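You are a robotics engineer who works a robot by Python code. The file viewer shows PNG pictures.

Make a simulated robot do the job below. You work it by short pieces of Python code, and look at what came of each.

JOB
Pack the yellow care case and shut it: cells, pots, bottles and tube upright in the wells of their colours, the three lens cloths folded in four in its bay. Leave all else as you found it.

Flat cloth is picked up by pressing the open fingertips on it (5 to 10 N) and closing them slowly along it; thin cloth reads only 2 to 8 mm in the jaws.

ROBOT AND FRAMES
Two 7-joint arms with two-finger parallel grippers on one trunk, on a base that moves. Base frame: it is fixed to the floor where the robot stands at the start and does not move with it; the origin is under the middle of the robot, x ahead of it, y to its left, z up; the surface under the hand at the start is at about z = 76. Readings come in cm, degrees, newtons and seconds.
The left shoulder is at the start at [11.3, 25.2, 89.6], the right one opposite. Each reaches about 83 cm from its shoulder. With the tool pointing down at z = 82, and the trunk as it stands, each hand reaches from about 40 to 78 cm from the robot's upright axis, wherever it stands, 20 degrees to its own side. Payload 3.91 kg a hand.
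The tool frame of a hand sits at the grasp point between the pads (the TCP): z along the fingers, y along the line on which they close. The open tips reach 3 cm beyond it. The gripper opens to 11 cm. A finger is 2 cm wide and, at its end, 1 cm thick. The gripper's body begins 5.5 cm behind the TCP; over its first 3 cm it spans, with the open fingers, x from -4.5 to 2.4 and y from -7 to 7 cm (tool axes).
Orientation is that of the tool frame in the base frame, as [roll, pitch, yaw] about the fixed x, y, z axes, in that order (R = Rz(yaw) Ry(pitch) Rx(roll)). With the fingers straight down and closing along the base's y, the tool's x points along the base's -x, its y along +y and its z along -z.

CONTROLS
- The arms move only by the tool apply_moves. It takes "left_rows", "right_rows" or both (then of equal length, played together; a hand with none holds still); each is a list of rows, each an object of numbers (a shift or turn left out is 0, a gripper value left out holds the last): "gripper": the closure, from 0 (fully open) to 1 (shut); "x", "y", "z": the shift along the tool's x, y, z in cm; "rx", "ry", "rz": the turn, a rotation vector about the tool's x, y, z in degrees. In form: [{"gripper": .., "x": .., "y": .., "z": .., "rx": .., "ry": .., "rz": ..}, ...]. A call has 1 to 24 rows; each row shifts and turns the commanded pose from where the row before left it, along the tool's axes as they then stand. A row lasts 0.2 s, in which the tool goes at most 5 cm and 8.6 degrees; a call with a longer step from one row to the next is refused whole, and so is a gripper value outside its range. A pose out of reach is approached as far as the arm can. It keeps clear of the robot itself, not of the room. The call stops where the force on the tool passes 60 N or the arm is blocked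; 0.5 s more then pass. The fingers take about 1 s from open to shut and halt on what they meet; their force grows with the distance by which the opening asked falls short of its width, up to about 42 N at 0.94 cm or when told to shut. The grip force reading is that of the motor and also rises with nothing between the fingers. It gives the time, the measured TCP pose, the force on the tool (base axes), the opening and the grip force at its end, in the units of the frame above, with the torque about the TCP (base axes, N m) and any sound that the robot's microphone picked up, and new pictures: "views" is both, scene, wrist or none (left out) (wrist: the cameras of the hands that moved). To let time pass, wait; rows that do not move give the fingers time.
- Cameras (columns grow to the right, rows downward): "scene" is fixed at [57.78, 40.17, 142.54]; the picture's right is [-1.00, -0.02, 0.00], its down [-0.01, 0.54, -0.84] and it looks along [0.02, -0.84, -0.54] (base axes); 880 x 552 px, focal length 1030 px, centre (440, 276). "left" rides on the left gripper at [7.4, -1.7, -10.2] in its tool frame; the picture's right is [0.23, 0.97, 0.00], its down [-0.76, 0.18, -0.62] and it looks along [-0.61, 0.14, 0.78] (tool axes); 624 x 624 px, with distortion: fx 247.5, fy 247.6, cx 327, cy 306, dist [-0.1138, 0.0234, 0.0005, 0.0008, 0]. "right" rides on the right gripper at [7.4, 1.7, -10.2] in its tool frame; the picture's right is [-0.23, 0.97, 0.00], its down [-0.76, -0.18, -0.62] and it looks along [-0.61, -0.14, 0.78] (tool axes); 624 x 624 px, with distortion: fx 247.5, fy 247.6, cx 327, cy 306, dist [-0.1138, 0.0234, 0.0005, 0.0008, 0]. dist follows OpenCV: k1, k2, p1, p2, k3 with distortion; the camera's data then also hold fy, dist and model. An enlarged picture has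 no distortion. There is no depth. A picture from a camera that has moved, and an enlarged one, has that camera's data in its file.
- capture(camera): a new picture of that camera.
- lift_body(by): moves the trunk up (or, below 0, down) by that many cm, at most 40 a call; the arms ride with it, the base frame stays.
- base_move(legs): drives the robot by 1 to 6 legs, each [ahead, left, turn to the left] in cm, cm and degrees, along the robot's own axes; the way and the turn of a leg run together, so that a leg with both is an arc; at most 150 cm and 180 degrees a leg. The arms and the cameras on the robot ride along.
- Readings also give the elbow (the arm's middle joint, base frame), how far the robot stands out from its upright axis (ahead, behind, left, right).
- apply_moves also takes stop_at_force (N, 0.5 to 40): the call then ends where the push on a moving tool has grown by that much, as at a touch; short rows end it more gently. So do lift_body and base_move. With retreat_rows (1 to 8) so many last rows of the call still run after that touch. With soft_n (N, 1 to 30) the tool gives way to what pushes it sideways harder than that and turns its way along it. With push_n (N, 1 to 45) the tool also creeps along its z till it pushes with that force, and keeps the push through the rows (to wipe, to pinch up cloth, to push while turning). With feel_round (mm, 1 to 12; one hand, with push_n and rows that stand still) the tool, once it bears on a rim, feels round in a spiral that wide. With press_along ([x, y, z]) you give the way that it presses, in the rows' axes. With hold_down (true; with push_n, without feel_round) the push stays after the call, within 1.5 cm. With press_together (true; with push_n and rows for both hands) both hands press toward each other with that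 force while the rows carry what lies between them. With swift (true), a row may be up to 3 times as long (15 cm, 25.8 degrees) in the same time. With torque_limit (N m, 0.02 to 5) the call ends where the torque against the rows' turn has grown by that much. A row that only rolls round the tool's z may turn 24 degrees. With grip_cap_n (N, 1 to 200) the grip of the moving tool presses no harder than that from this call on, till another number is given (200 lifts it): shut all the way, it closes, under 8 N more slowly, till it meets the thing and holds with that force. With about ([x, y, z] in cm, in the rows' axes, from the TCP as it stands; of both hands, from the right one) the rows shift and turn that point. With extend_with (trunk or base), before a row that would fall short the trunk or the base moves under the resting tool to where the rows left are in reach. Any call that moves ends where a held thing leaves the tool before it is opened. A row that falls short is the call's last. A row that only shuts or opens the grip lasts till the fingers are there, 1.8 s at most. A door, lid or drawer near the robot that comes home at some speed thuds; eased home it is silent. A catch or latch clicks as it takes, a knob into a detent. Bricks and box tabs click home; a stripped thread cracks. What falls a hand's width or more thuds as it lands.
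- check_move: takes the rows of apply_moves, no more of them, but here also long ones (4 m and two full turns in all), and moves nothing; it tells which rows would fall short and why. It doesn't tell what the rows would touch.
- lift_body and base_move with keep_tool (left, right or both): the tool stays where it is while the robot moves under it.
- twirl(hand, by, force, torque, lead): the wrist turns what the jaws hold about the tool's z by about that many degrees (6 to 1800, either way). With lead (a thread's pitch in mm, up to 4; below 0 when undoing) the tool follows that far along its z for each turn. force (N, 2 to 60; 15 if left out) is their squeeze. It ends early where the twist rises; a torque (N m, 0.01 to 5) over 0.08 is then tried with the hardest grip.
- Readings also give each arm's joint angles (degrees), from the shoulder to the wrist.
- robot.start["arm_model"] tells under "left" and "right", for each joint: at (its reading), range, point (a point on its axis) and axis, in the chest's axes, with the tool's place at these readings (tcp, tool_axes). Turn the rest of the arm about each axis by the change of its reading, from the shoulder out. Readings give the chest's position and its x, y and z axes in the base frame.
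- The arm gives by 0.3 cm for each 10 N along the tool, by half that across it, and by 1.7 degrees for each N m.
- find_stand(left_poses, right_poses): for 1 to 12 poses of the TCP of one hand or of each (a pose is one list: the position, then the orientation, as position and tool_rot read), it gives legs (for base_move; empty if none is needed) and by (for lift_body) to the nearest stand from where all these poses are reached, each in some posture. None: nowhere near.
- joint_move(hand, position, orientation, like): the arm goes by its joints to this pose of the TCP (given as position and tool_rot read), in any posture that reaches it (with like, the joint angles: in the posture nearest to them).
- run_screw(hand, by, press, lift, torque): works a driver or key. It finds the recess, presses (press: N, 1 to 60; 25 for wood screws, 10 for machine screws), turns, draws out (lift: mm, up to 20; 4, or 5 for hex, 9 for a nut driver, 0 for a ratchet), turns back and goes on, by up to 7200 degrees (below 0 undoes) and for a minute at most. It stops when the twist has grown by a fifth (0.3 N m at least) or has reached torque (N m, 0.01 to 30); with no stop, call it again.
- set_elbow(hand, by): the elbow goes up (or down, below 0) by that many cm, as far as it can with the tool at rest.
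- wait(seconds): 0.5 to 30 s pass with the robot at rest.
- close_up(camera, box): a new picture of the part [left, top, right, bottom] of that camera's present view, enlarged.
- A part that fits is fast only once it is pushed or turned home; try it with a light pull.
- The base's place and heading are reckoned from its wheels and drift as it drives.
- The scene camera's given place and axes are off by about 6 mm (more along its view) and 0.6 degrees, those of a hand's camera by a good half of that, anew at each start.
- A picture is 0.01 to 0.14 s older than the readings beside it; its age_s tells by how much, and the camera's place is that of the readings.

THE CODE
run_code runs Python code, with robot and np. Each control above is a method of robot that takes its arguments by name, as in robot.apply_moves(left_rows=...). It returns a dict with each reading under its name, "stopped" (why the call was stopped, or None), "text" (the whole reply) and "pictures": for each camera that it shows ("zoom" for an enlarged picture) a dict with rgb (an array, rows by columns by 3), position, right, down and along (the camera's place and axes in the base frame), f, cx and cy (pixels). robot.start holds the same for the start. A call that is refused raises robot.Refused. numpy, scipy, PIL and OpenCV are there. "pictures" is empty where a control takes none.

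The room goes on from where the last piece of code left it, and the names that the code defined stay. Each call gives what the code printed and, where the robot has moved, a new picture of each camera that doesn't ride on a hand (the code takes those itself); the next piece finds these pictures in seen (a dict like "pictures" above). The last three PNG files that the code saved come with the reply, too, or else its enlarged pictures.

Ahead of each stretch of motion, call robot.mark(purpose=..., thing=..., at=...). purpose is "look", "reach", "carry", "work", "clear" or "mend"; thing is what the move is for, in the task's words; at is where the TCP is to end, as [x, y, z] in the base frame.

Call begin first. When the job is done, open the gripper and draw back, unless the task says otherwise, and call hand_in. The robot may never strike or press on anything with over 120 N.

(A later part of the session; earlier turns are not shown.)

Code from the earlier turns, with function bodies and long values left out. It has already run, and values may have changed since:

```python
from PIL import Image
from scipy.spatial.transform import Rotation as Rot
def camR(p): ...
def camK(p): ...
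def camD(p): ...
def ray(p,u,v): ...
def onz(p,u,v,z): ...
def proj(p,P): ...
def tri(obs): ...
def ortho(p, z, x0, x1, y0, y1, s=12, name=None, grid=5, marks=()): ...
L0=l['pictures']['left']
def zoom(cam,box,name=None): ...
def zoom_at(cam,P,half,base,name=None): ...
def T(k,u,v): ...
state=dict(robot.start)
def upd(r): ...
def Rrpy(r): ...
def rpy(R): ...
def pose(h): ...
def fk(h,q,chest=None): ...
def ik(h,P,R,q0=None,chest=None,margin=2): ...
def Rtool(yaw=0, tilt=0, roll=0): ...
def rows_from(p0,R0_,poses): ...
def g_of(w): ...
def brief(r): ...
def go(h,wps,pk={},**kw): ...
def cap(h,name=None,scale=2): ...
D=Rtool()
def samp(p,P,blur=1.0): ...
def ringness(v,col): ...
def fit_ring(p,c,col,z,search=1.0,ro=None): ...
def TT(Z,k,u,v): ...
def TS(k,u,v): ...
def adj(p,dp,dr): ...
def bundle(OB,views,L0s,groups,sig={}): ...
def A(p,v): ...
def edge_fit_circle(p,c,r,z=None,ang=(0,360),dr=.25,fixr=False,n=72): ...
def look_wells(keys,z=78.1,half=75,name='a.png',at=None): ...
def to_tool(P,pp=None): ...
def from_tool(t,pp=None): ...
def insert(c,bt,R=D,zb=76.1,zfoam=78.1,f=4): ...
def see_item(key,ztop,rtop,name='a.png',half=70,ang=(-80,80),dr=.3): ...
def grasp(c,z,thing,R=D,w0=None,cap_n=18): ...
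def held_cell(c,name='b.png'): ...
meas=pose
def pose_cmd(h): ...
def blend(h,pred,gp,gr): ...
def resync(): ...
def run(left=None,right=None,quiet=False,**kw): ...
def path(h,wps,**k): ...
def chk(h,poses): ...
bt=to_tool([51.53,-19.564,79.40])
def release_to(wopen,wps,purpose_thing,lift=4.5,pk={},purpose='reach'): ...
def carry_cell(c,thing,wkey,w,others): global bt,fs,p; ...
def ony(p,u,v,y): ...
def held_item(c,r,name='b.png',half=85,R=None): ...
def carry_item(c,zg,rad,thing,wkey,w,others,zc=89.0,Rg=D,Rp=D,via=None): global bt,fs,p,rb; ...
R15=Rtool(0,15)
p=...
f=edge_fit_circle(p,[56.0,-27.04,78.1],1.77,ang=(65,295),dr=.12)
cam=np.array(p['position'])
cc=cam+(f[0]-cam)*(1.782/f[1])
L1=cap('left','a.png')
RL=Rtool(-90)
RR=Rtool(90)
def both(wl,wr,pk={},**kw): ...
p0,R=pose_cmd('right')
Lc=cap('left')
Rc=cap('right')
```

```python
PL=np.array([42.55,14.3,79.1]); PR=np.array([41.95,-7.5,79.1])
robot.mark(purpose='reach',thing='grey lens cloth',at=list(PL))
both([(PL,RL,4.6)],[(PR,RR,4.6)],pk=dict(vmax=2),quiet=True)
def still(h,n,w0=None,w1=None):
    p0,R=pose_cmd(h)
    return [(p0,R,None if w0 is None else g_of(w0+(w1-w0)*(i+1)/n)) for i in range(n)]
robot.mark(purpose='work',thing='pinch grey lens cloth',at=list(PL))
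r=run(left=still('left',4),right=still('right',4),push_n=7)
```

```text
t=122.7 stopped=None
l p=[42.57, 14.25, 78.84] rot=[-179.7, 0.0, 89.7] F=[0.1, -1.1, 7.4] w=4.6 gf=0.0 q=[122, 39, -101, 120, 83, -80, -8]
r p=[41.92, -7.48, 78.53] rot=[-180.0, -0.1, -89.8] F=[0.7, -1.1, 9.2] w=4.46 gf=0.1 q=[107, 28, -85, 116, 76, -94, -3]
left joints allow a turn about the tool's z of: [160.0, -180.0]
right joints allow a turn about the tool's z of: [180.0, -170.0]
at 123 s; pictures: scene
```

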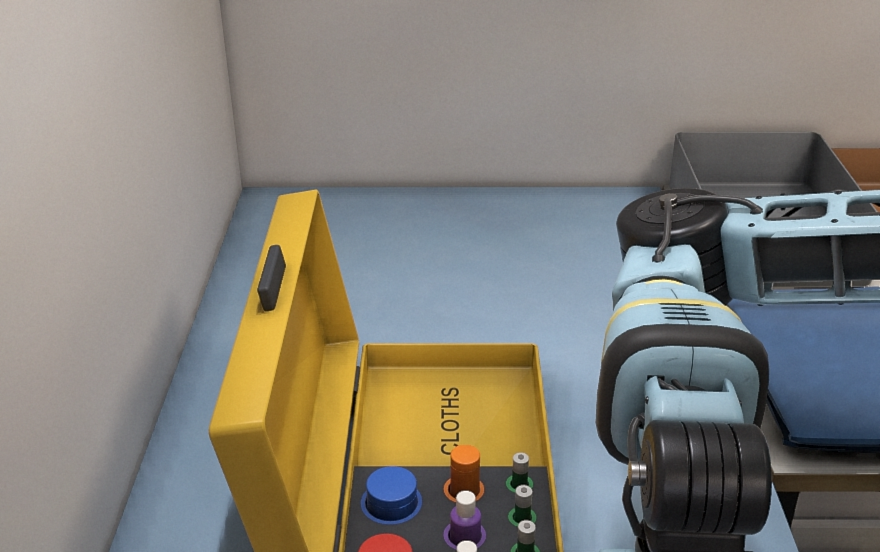

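```python
r=run(left=still('left',9,4.6,0)+still('left',2),right=still('right',9,4.5,0)+still('right',2),push_n=7,grip_cap_n=25)
def look2(name='a.png',box=[200,110,450,360],zname='b.png'):
    global Lc,Rc
    Lc=cap('left'); Rc=cap('right')
    Image.fromarray(np.hstack([Lc['rgb'],Rc['rgb']])).save(name)
    if box:
        a=zoom('left',box); b=zoom('right',box); Image.fromarray(np.hstack([a['rgb'],b['rgb']])).save(zname); return a,b
look2();
```

```text
t=137.3 stopped=None
l p=[42.61, 14.24, 78.83] rot=[180.0, -0.1, 89.8] F=[-0.4, 0.0, 6.7] w=0.21 gf=25.3 q=[122, 39, -101, 120, 83, -81, -8]
r p=[41.93, -7.44, 78.48] rot=[-179.9, 0.0, -90.0] F=[0.2, -0.5, 7.3] w=0.21 gf=25.5 q=[107, 28, -85, 116, 76, -94, -3]
left joints allow a turn about the tool's z of: [160.0, -180.0]
right joints allow a turn about the tool's z of: [180.0, -170.0]
at 137 s; pictures: scene, a.png, b.png
```

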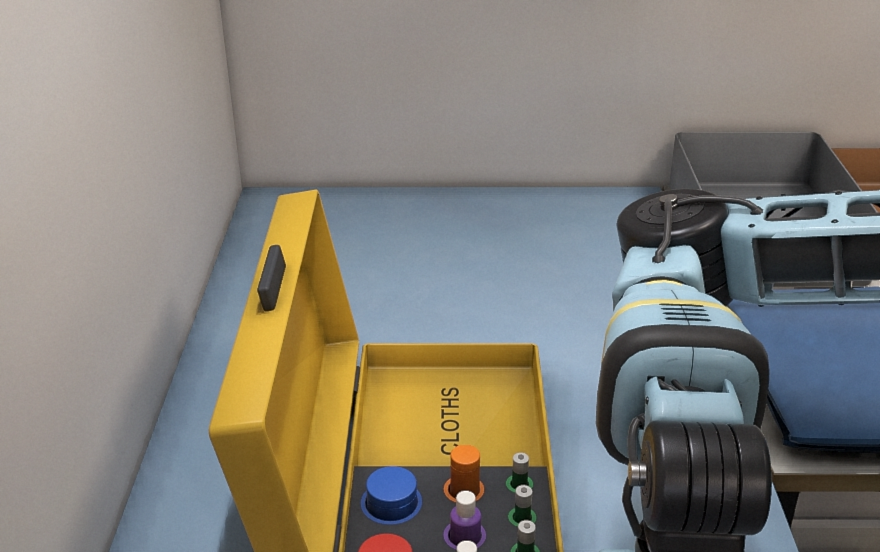

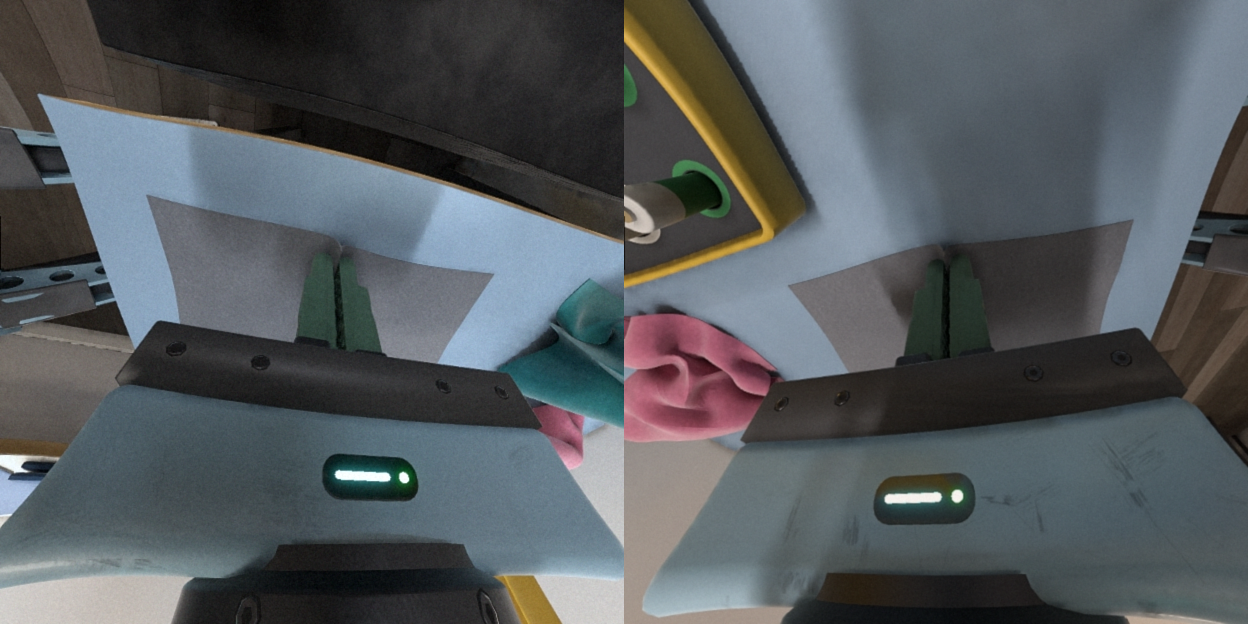

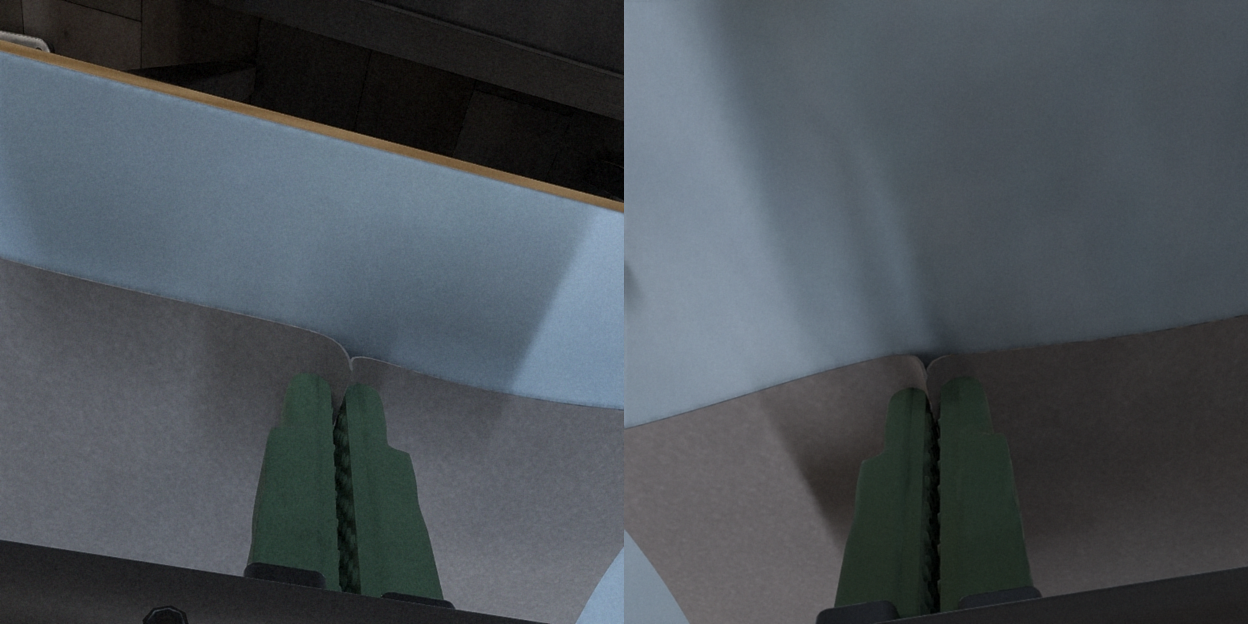

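```python
print(onz(Lc,147,195,75.85),onz(Lc,495,273,75.85),onz(Rc,788-624,285,75.85),onz(Rc,1134-624,219,75.85))
robot.mark(purpose='work',thing='fold grey lens cloth in half',at=[42.55,14.3,91])
pl,_=pose_cmd('left'); pr,_=pose_cmd('right')
r=both([([pl[0],pl[1]+.1,91.3],RL)],[([pr[0],pr[1]-.1,91.0],RR)],pk=dict(vmax=2))
look2(box=[170,90,490,410]);
```

```text
[32.14728846 16.67311428 75.85      ] [53.14668685 16.51329978 75.85      ] [52.51720183 -9.03075209 75.85      ] [31.42052    -8.58535046 75.85      ]
t=139.3 stopped=None
l p=[42.48, 14.39, 91.09] rot=[-180.0, 0.3, 90.2] F=[-0.6, -4.7, 0.1] w=0.2 gf=25.2 q=[133, 40, -91, 122, 100, -90, -9]
r p=[41.91, -7.58, 90.77] rot=[-180.0, 0.3, -90.3] F=[0.2, 3.6, 0.0] w=0.21 gf=25.5 q=[121, 27, -78, 117, 93, -100, 0]
left joints allow a turn about the tool's z of: [160.0, -180.0]
right joints allow a turn about the tool's z of: [170.0, -170.0]
at 140 s; pictures: scene, a.png, b.png
```

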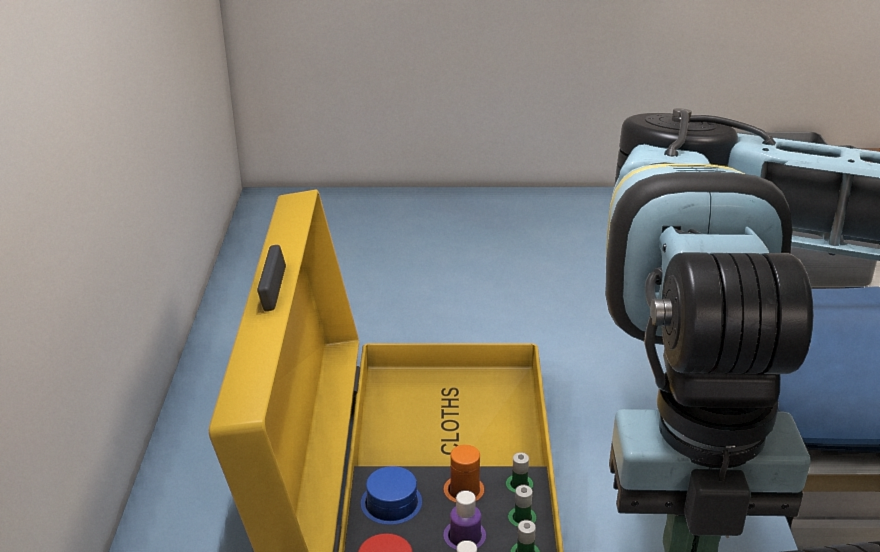

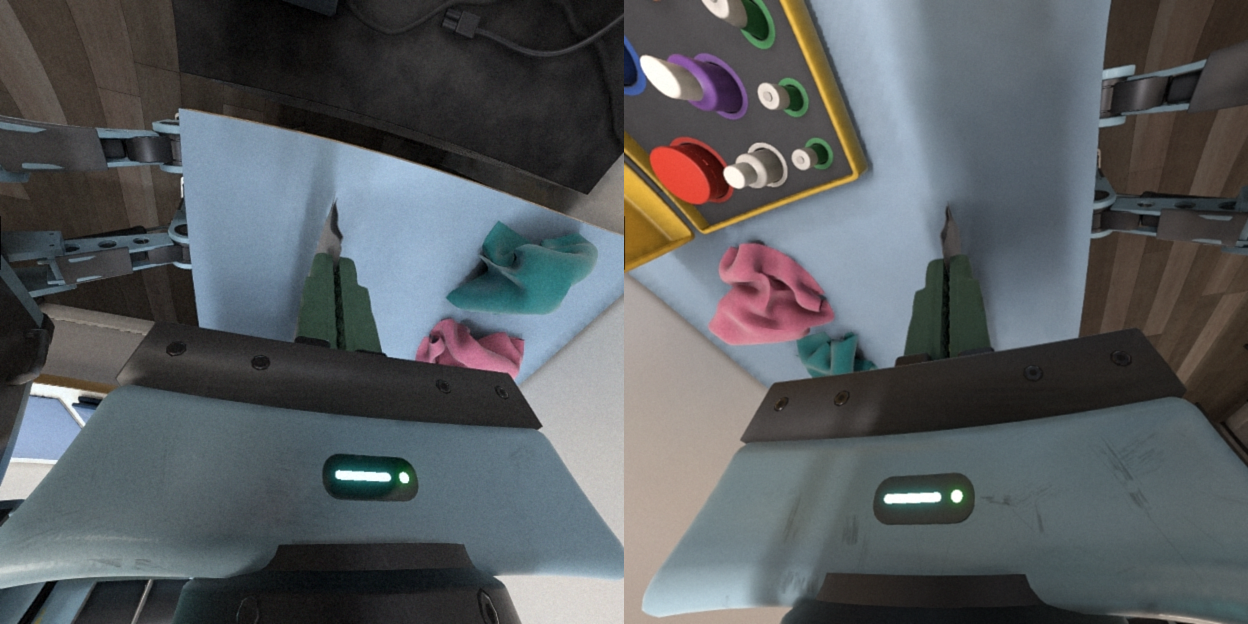

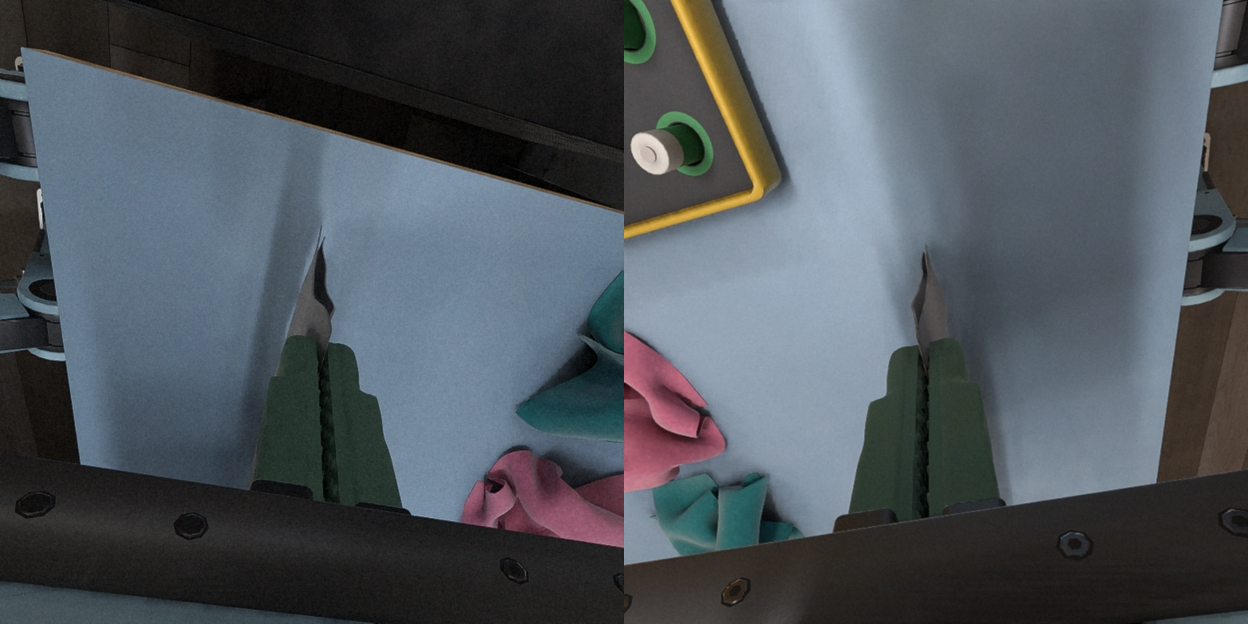

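```python
def Ry(a): return Rot.from_euler('y',a,degrees=True).as_matrix()
def Rx(a): return Rot.from_euler('x',a,degrees=True).as_matrix()
def tip(P,R): return np.array(P,float)-3*R[:,2]   # TCP for a wanted fingertip place
ZL,ZR=75.83,75.5   # told fingertip height at table contact
def lay_wps(x0,y,z0,R0_):
    return [(tip([x0+1.6,y,z0+10.0],Ry(4)@R0_),Ry(4)@R0_),(tip([x0+7,y,z0+5.0],Ry(16)@R0_),Ry(16)@R0_),(tip([x0+12.3,y,z0+1.0],Ry(25)@R0_),Ry(25)@R0_)]
wl=lay_wps(42.45,14.25,ZL,RL); wr=lay_wps(41.95,-7.45,ZR,RR)
print(chk('left',wl),chk('right',wr))
robot.mark(purpose='work',thing='fold grey lens cloth in half',at=list(wl[-1][0]))
r=both(wl,wr,pk=dict(vmax=1.6))
look2(box=[170,90,490,410]);
```

```text
every row is in reach every row is in reach
t=142.7 stopped=None
l p=[55.95, 14.37, 79.32] rot=[-155.2, 0.3, 90.2] F=[-0.7, -0.9, -0.4] w=0.21 gf=25.0 q=[118, 20, -95, 64, 106, -99, -45]
r p=[55.47, -7.5, 78.98] rot=[154.8, 0.3, -89.9] F=[-0.1, -0.2, -0.3] w=0.21 gf=25.6 q=[111, 10, -83, 58, 96, -105, -41]
left joints allow a turn about the tool's z of: [120.0, -230.0]
right joints allow a turn about the tool's z of: [210.0, -130.0]
at 143 s; pictures: scene, a.png, b.png
```

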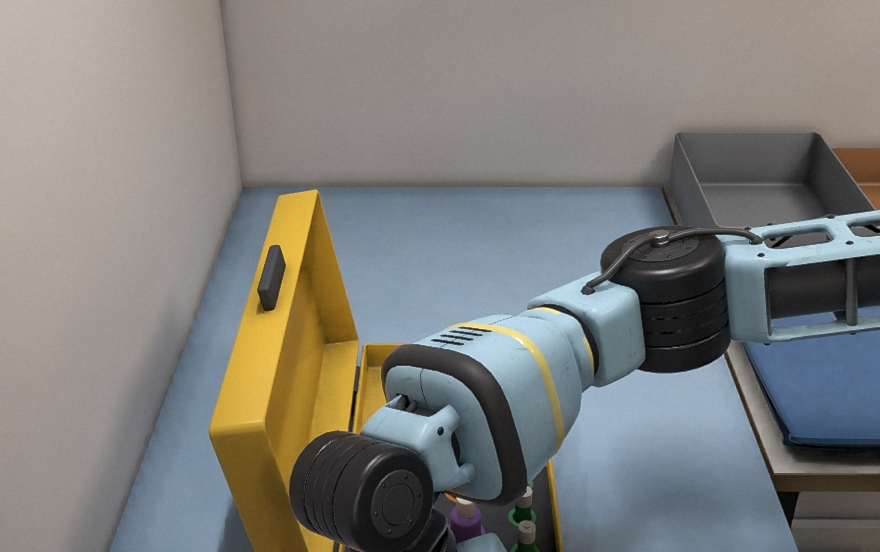

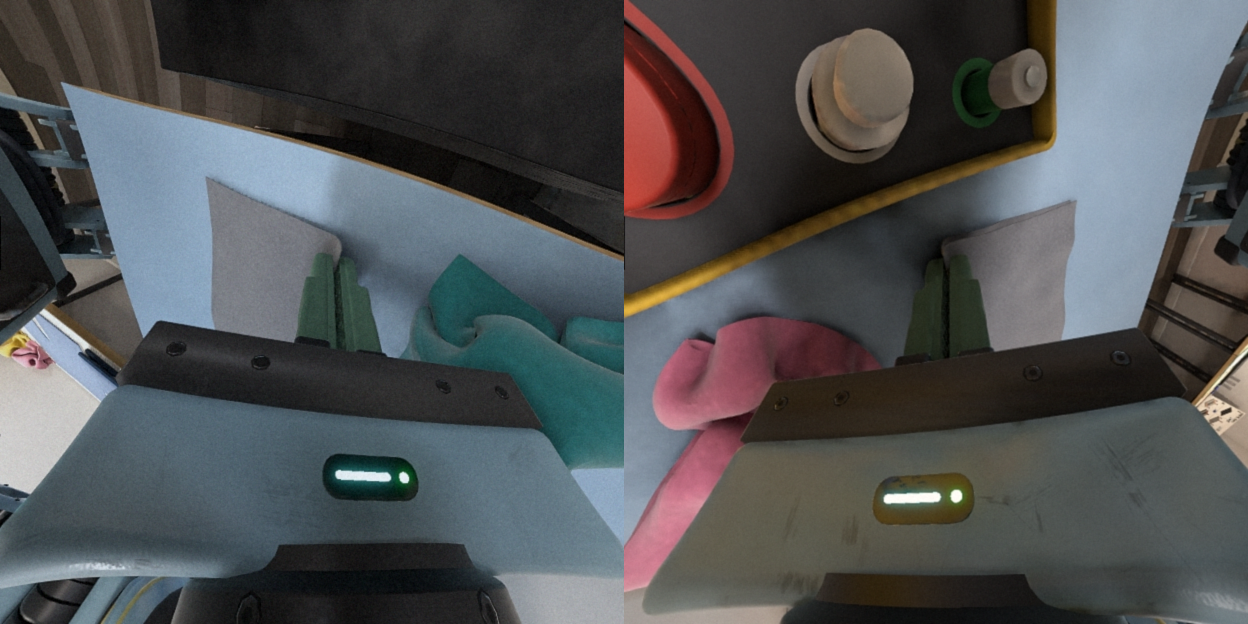

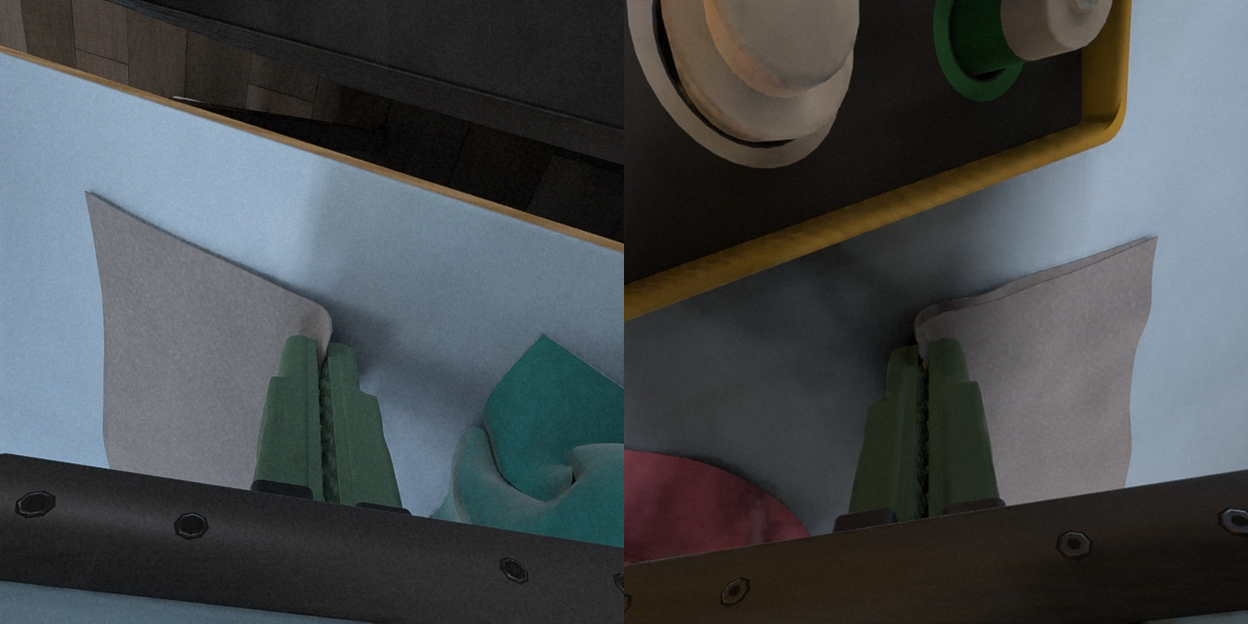

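```python
pl,Rl=pose_cmd('left'); pr,Rr=pose_cmd('right')
robot.mark(purpose='clear',thing='grey lens cloth',at=list(pl+[1,0,4]))
run(left=[(pl+[.3,0,.3],Rl,g_of(1.5)),(pl+[.7,0,.8],Rl,g_of(3.0)),(pl+[1.0,0,1.3],Rl,g_of(3.5)),(pl+[1.2,0,2.2],Rl,g_of(3.5))],
    right=[(pr+[.3,0,.3],Rr,g_of(1.5)),(pr+[.7,0,.8],Rr,g_of(3.0)),(pr+[1.0,0,1.3],Rr,g_of(3.5)),(pr+[1.2,0,2.2],Rr,g_of(3.5))],quiet=True)
wl=[(pl+[0,1,6],Ry(15)@RL,3.5),([51,23,92],RL,3.5)]
wr=[(pr+[0,0.5,5.5],Ry(15)@RR,3.5),([50,3.6,86],D,5.0)]
print(chk('left',wl),chk('right',wr))
robot.mark(purpose='reach',thing='grey lens cloth',at=[50,3.6,86])
r=both(wl,wr)
look2(box=None)
ortho(Lc,76,35,65,-15,25,22,'b.png'); ortho(Rc,76,35,65,-15,25,22,'c.png',marks=[state['right_position']]);
```

```text
every row is in reach every row is in reach
t=147.2 stopped=None
l p=[50.98, 22.93, 91.95] rot=[180.0, -0.1, 90.2] F=[-0.4, -0.7, -0.1] w=3.51 gf=0.0 q=[134, 47, -93, 106, 98, -93, -31]
r p=[50.05, 3.55, 85.88] rot=[179.9, -0.1, 179.8] F=[0.4, -0.5, -0.3] w=4.96 gf=0.1 q=[119, 6, -85, 86, 86, -95, 79]
left joints allow a turn about the tool's z of: [140.0, -200.0]
right joints allow a turn about the tool's z of: [90.0, -250.0]
at 147 s; pictures: scene, a.png, b.png, c.png
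```

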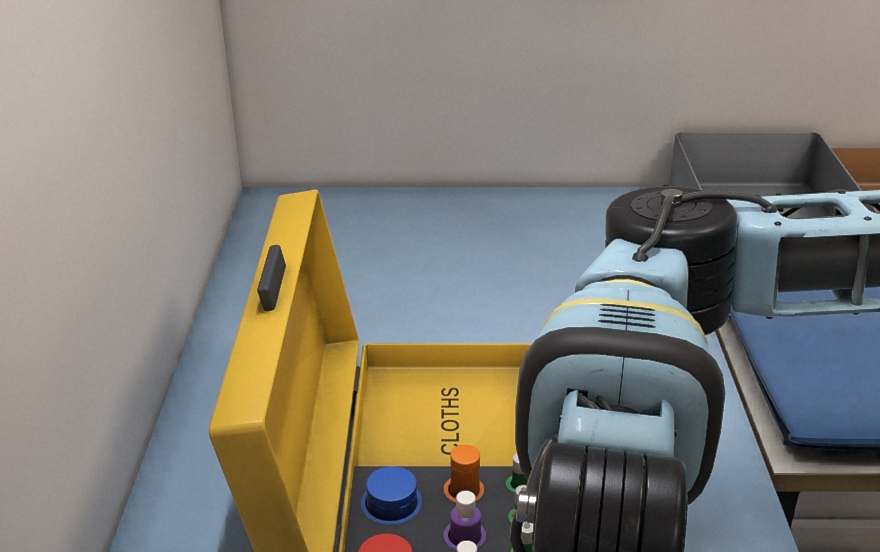

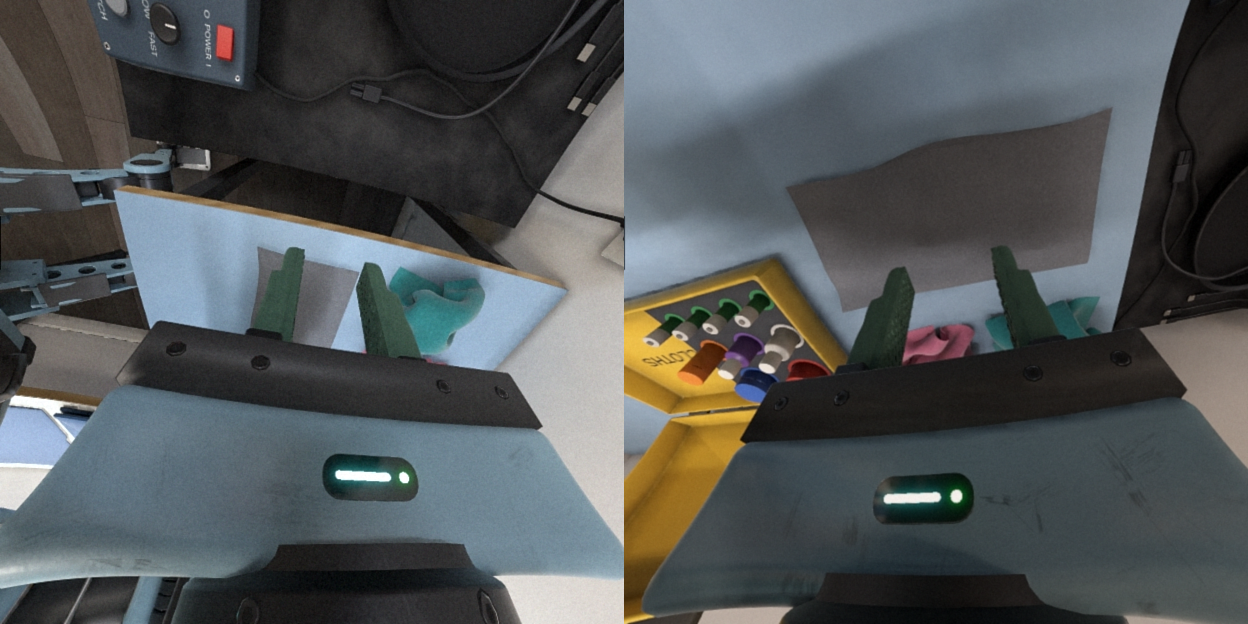

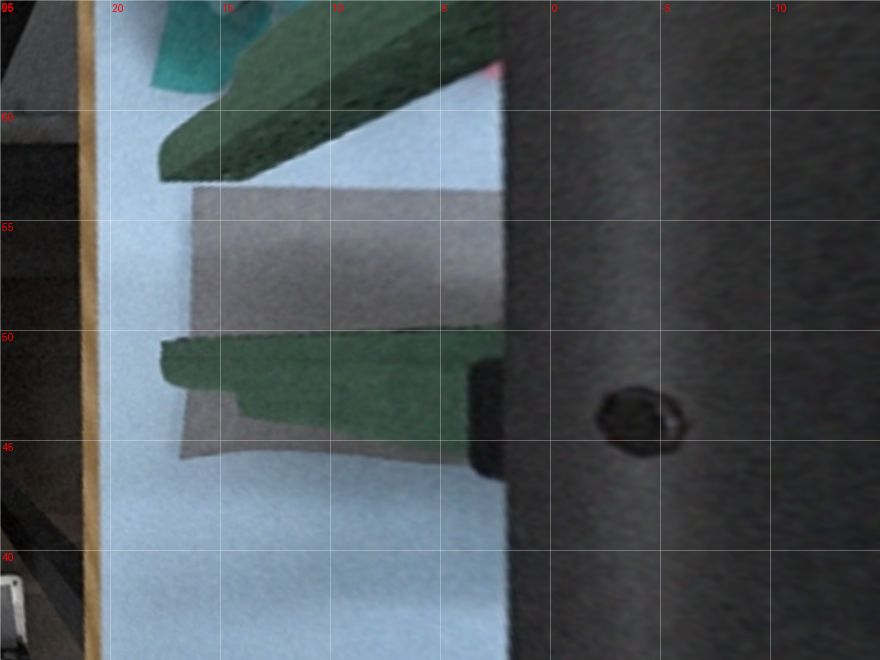

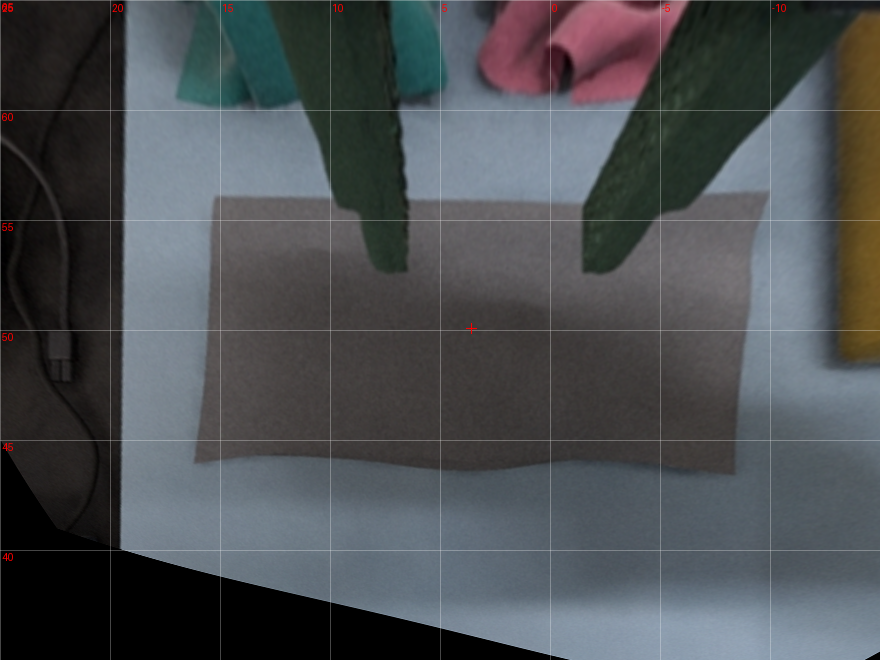

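```python
def pinch_rows(h,w0,n=8):
    p0,R=pose_cmd(h)
    return [(p0+R[:,2]*.012*(i+1),R,g_of(w0*(1-(i+1)/n))) for i in range(n)]+[(p0+R[:,2]*.012*n,R,1.0)]*2
Rg=Rtool(-2); PR=np.array([49.75,3.4,78.9])
robot.mark(purpose='reach',thing='grey lens cloth',at=list(PR))
go('right',[(PR,Rg,5.0)],pk=dict(vmax=2.5),quiet=True)
robot.mark(purpose='work',thing='pinch grey lens cloth',at=list(PR))
run(right=still('right',3),push_n=8)
r=run(right=pinch_rows('right',5.0),push_n=8,grip_cap_n=25)
look2(box=[170,90,490,410]);
```

```text
t=149.4 stopped=None
l p=[50.95, 23.04, 91.98] rot=[-179.9, -0.2, 90.2] F=[-0.1, -0.6, -0.1] w=3.51 gf=0.0 q=[134, 47, -93, 105, 98, -93, -32]
r p=[49.77, 3.4, 78.46] rot=[-179.8, 0.0, 177.9] F=[0.4, -1.0, 9.6] w=4.98 gf=0.6 q=[113, 6, -90, 85, 80, -89, 81]
right joints allow a turn about the tool's z of: [90.0, -250.0]
t=158.2 stopped=None
l p=[50.97, 23.06, 91.96] rot=[-179.9, -0.1, 90.2] F=[-0.1, -0.6, -0.1] w=3.51 gf=0.0 q=[134, 47, -93, 105, 98, -93, -32]
r p=[49.82, 3.42, 78.45] rot=[179.9, 0.1, 177.9] F=[1.6, 0.1, 8.2] w=0.2 gf=25.3 q=[113, 7, -89, 85, 80, -89, 81]
right joints allow a turn about the tool's z of: [90.0, -250.0]
at 158 s; pictures: scene, a.png, b.png
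```

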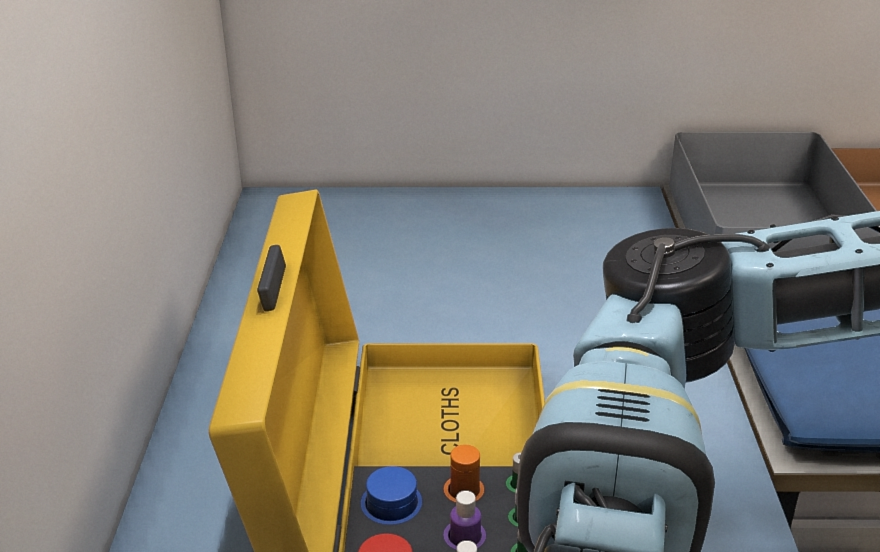

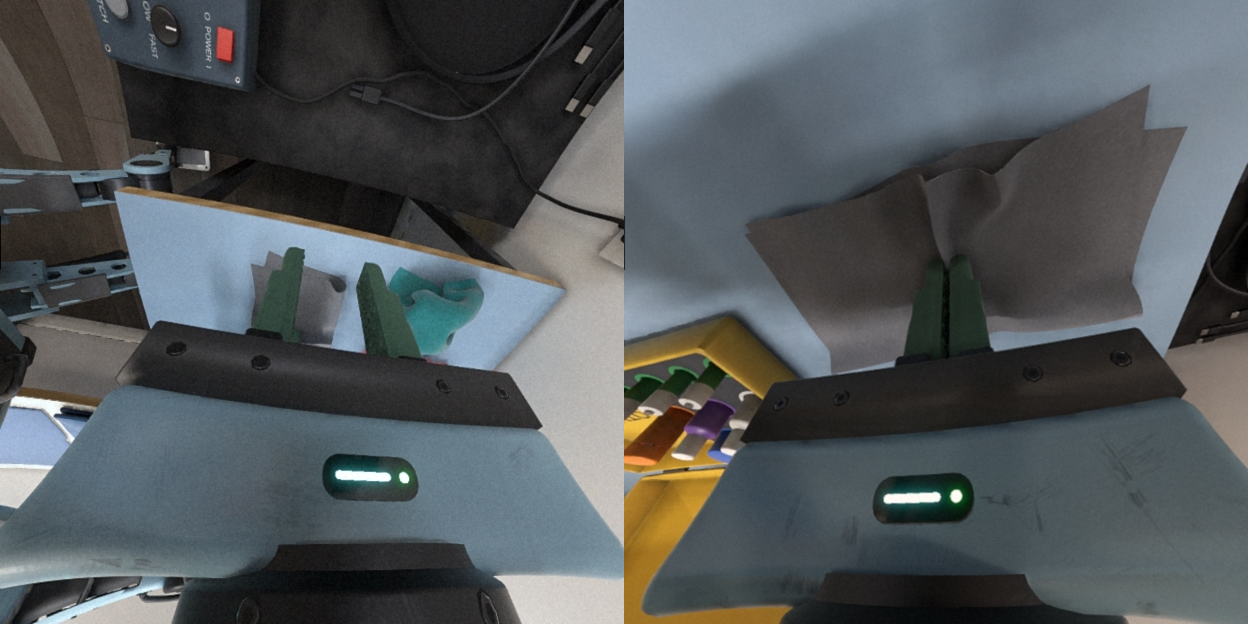

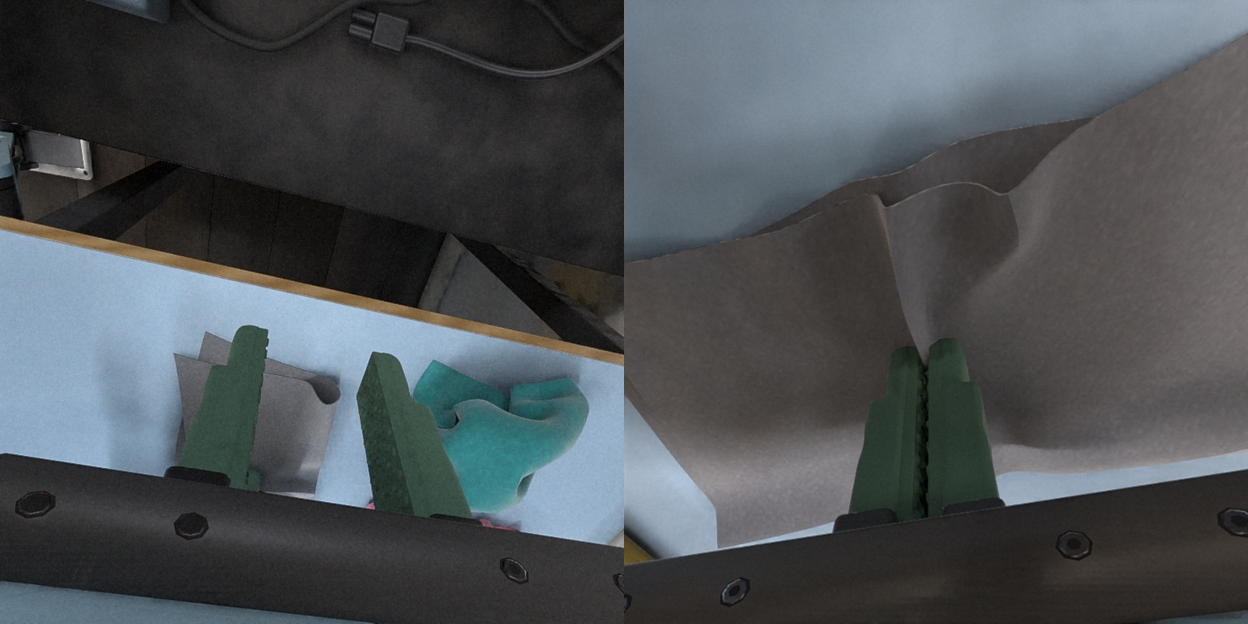

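```python
print(state['right_ft_torque'],state['right_contact_force'])
ortho(Rc,76,38,62,-13,22,26,'a.png',marks=[state['right_position']]);
zz=zoom('left',[230,230,370,370],'b.png')
```

```text
[0.09, 0.01, 0.0] [1.6, 0.1, 8.2]
at 158 s; pictures: a.png, b.png
```

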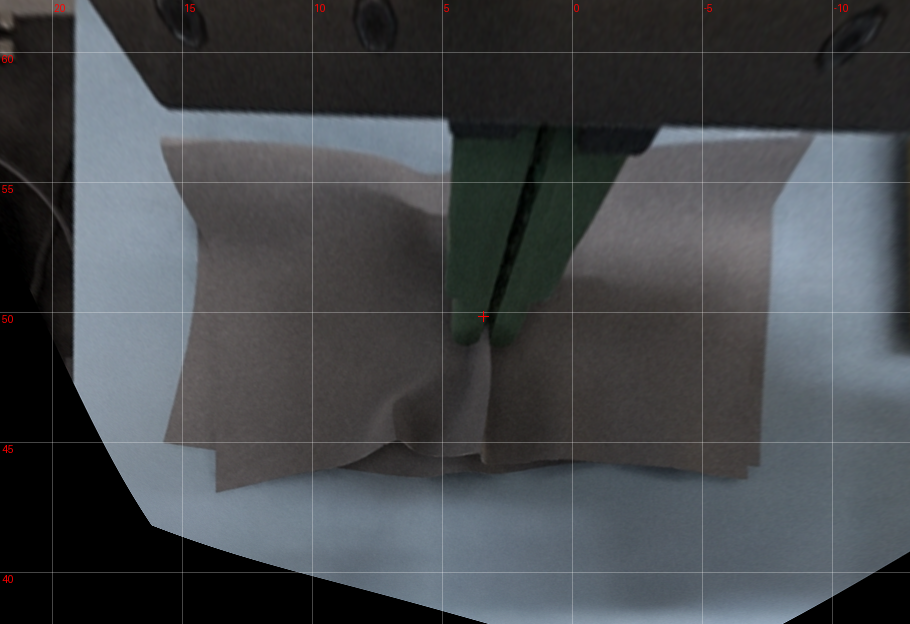

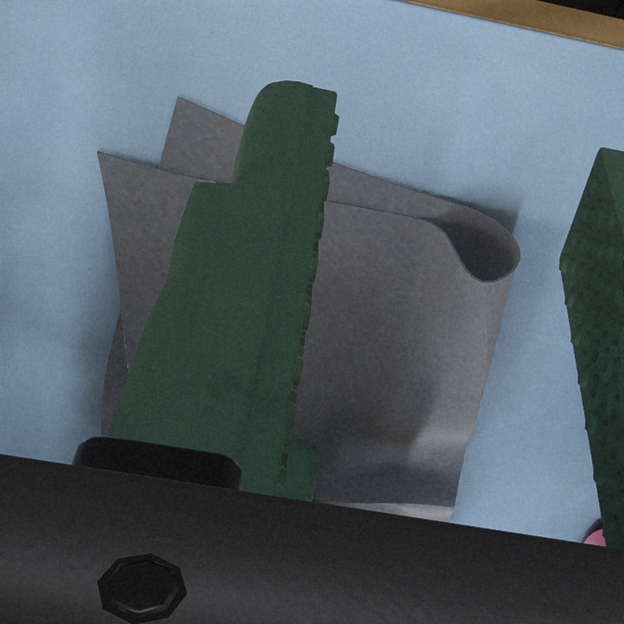

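```python
robot.mark(purpose='mend',thing='grey lens cloth, only one layer pinched',at=list(state['right_position']))
r=run(right=still('right',3,0,5.0)+still('right',3),push_n=8)
print(state['right_ft_torque'],state['right_contact_force'])
Rc=cap('right','b.png')
ortho(Rc,76,38,62,-13,22,26,'a.png',marks=[state['right_position']]);
```

```text
t=164.8 stopped=None
l p=[50.97, 23.06, 91.95] rot=[-179.9, -0.1, 90.2] F=[0.0, -0.5, -0.1] w=3.51 gf=0.0 q=[134, 47, -93, 105, 98, -93, -32]
r p=[49.77, 3.45, 78.46] rot=[-179.7, 0.1, 178.1] F=[-0.3, 0.1, 6.7] w=5.04 gf=0.0 q=[113, 6, -89, 85, 80, -89, 80]
right joints allow a turn about the tool's z of: [90.0, -250.0]
[-0.02, 0.05, -0.01] [-0.3, 0.1, 6.7]
at 165 s; pictures: scene, b.png, a.png
```

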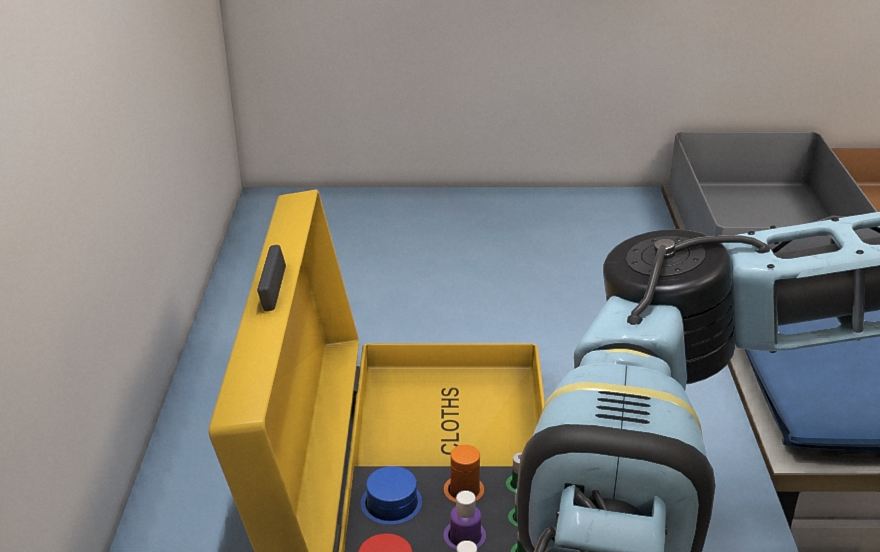

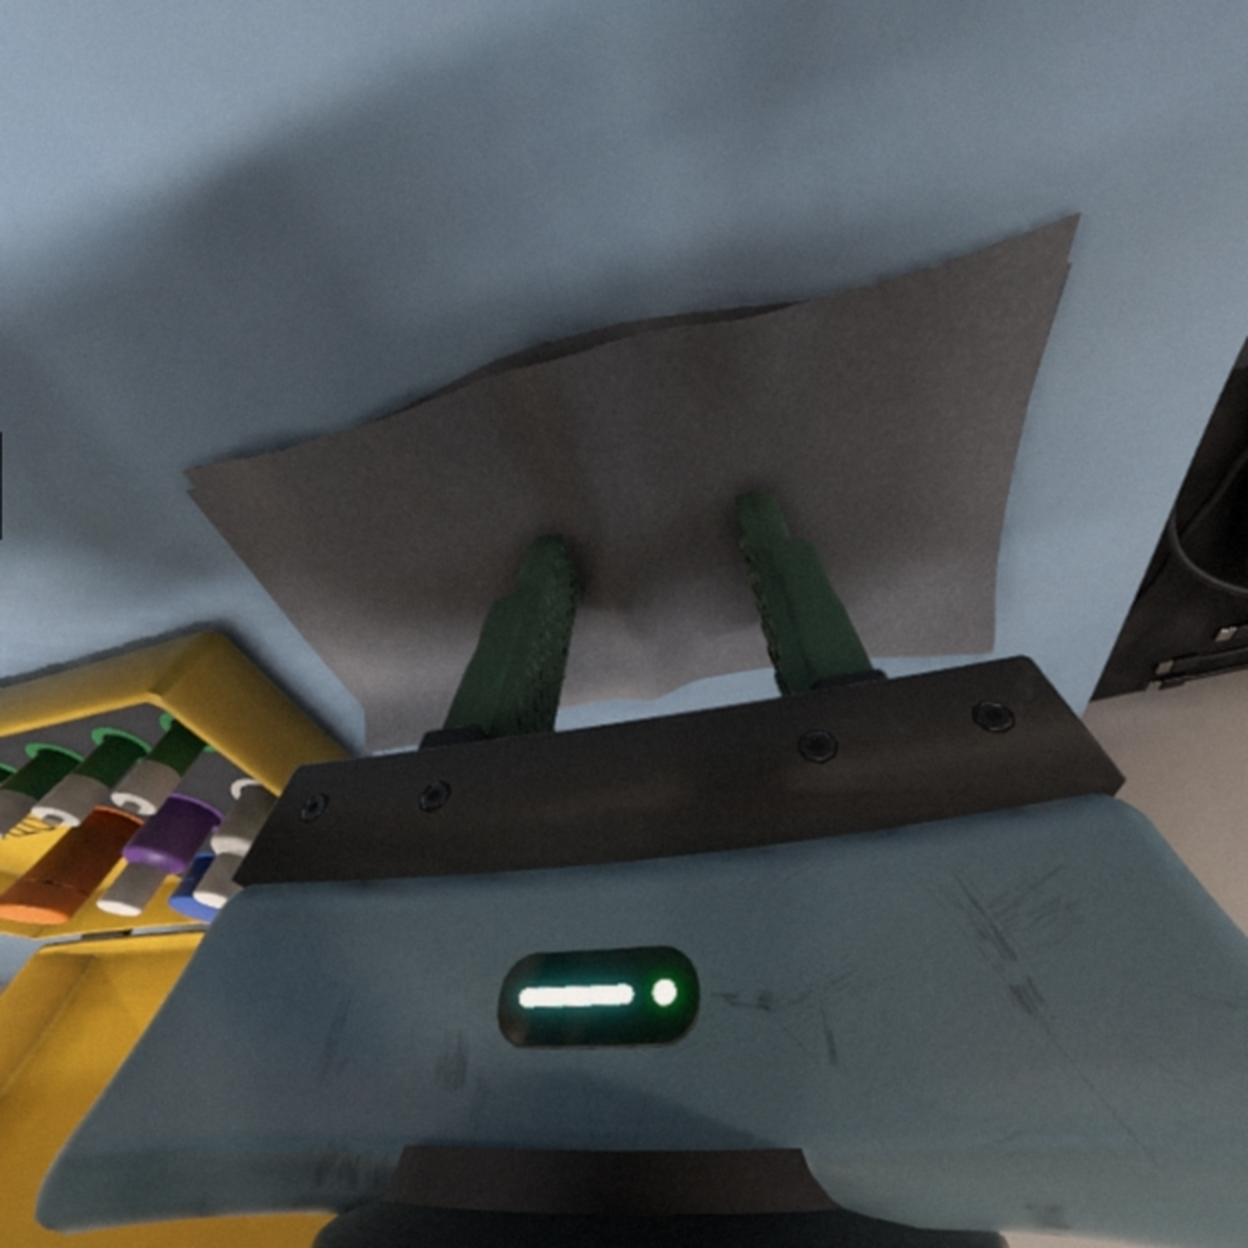

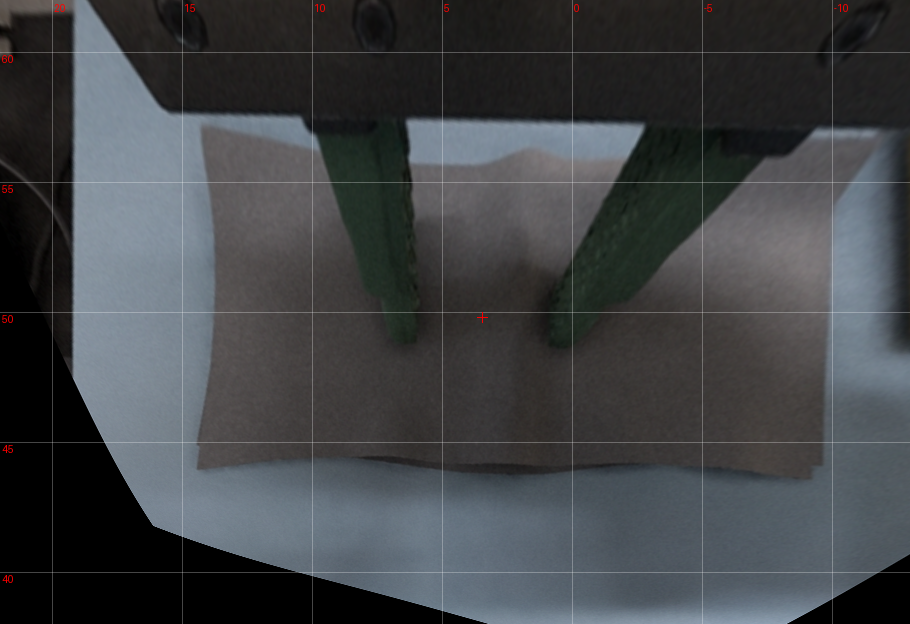

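```python
p0,R=pose_cmd('right'); Rn=Rx(-.5)@R
P=np.array([p0[0]+.5,2.25,p0[2]])
robot.mark(purpose='mend',thing='pinch grey lens cloth',at=list(P))
r=run(right=[(p0+[0,0,1.2],R,None),(P+[0,0,1.3],Rn,g_of(6)),(P+[0,0,.5],Rn,None),(P+[0,0,.5],Rn,None),(P+[0,0,.5],Rn,None)],quiet=True)
tb=np.array(state['right_ft_torque']); fb=np.array(state['right_contact_force']); print('free',tb,fb)
r=run(right=still('right',4),push_n=10)
def balance(h,tb,fb):
    _,R=meas(h); t=(np.array(state[h+'_ft_torque'])-tb); F=np.array(state[h+'_contact_force'])-fb
    tt=R.T@t; Ft=R.T@F; d=(state[h+'_gripper_width']/2+.4)/100
    # contact at tool (0,+-d,0.03): tx = y*Fz - z*Fy
    diff=(tt[0]+.03*Ft[1])/d/-1.0; N=-Ft[2]
    print('N',round(N,1),'N(+y finger)',round((N+diff)/2,1),'N(-y finger)',round((N-diff)/2,1),'tau',np.round(tt,2)); return N,diff,d
balance('right',tb,fb)
Rc=cap('right'); ortho(Rc,76,38,62,-13,22,26,'a.png',marks=[state['right_position']]);
```

```text
free [0.07 0.03 0.  ] [ 0.2 -0.5  0.2]
t=166.9 stopped=None
l p=[50.95, 23.03, 91.95] rot=[-179.9, -0.2, 90.2] F=[-0.2, -0.5, 0.1] w=3.51 gf=0.0 q=[134, 47, -93, 105, 98, -93, -32]
r p=[50.22, 2.21, 78.46] rot=[-179.3, 0.1, 178.1] F=[-1.1, -2.2, 10.3] w=6.04 gf=0.1 q=[113, 8, -89, 86, 79, -90, 80]
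right joints allow a turn about the tool's z of: [100.0, -250.0]
N 10.1 N(+y finger) 5.8 N(-y finger) 4.3 tau [ 0.    0.06 -0.01]
at 167 s; pictures: scene, a.png
```

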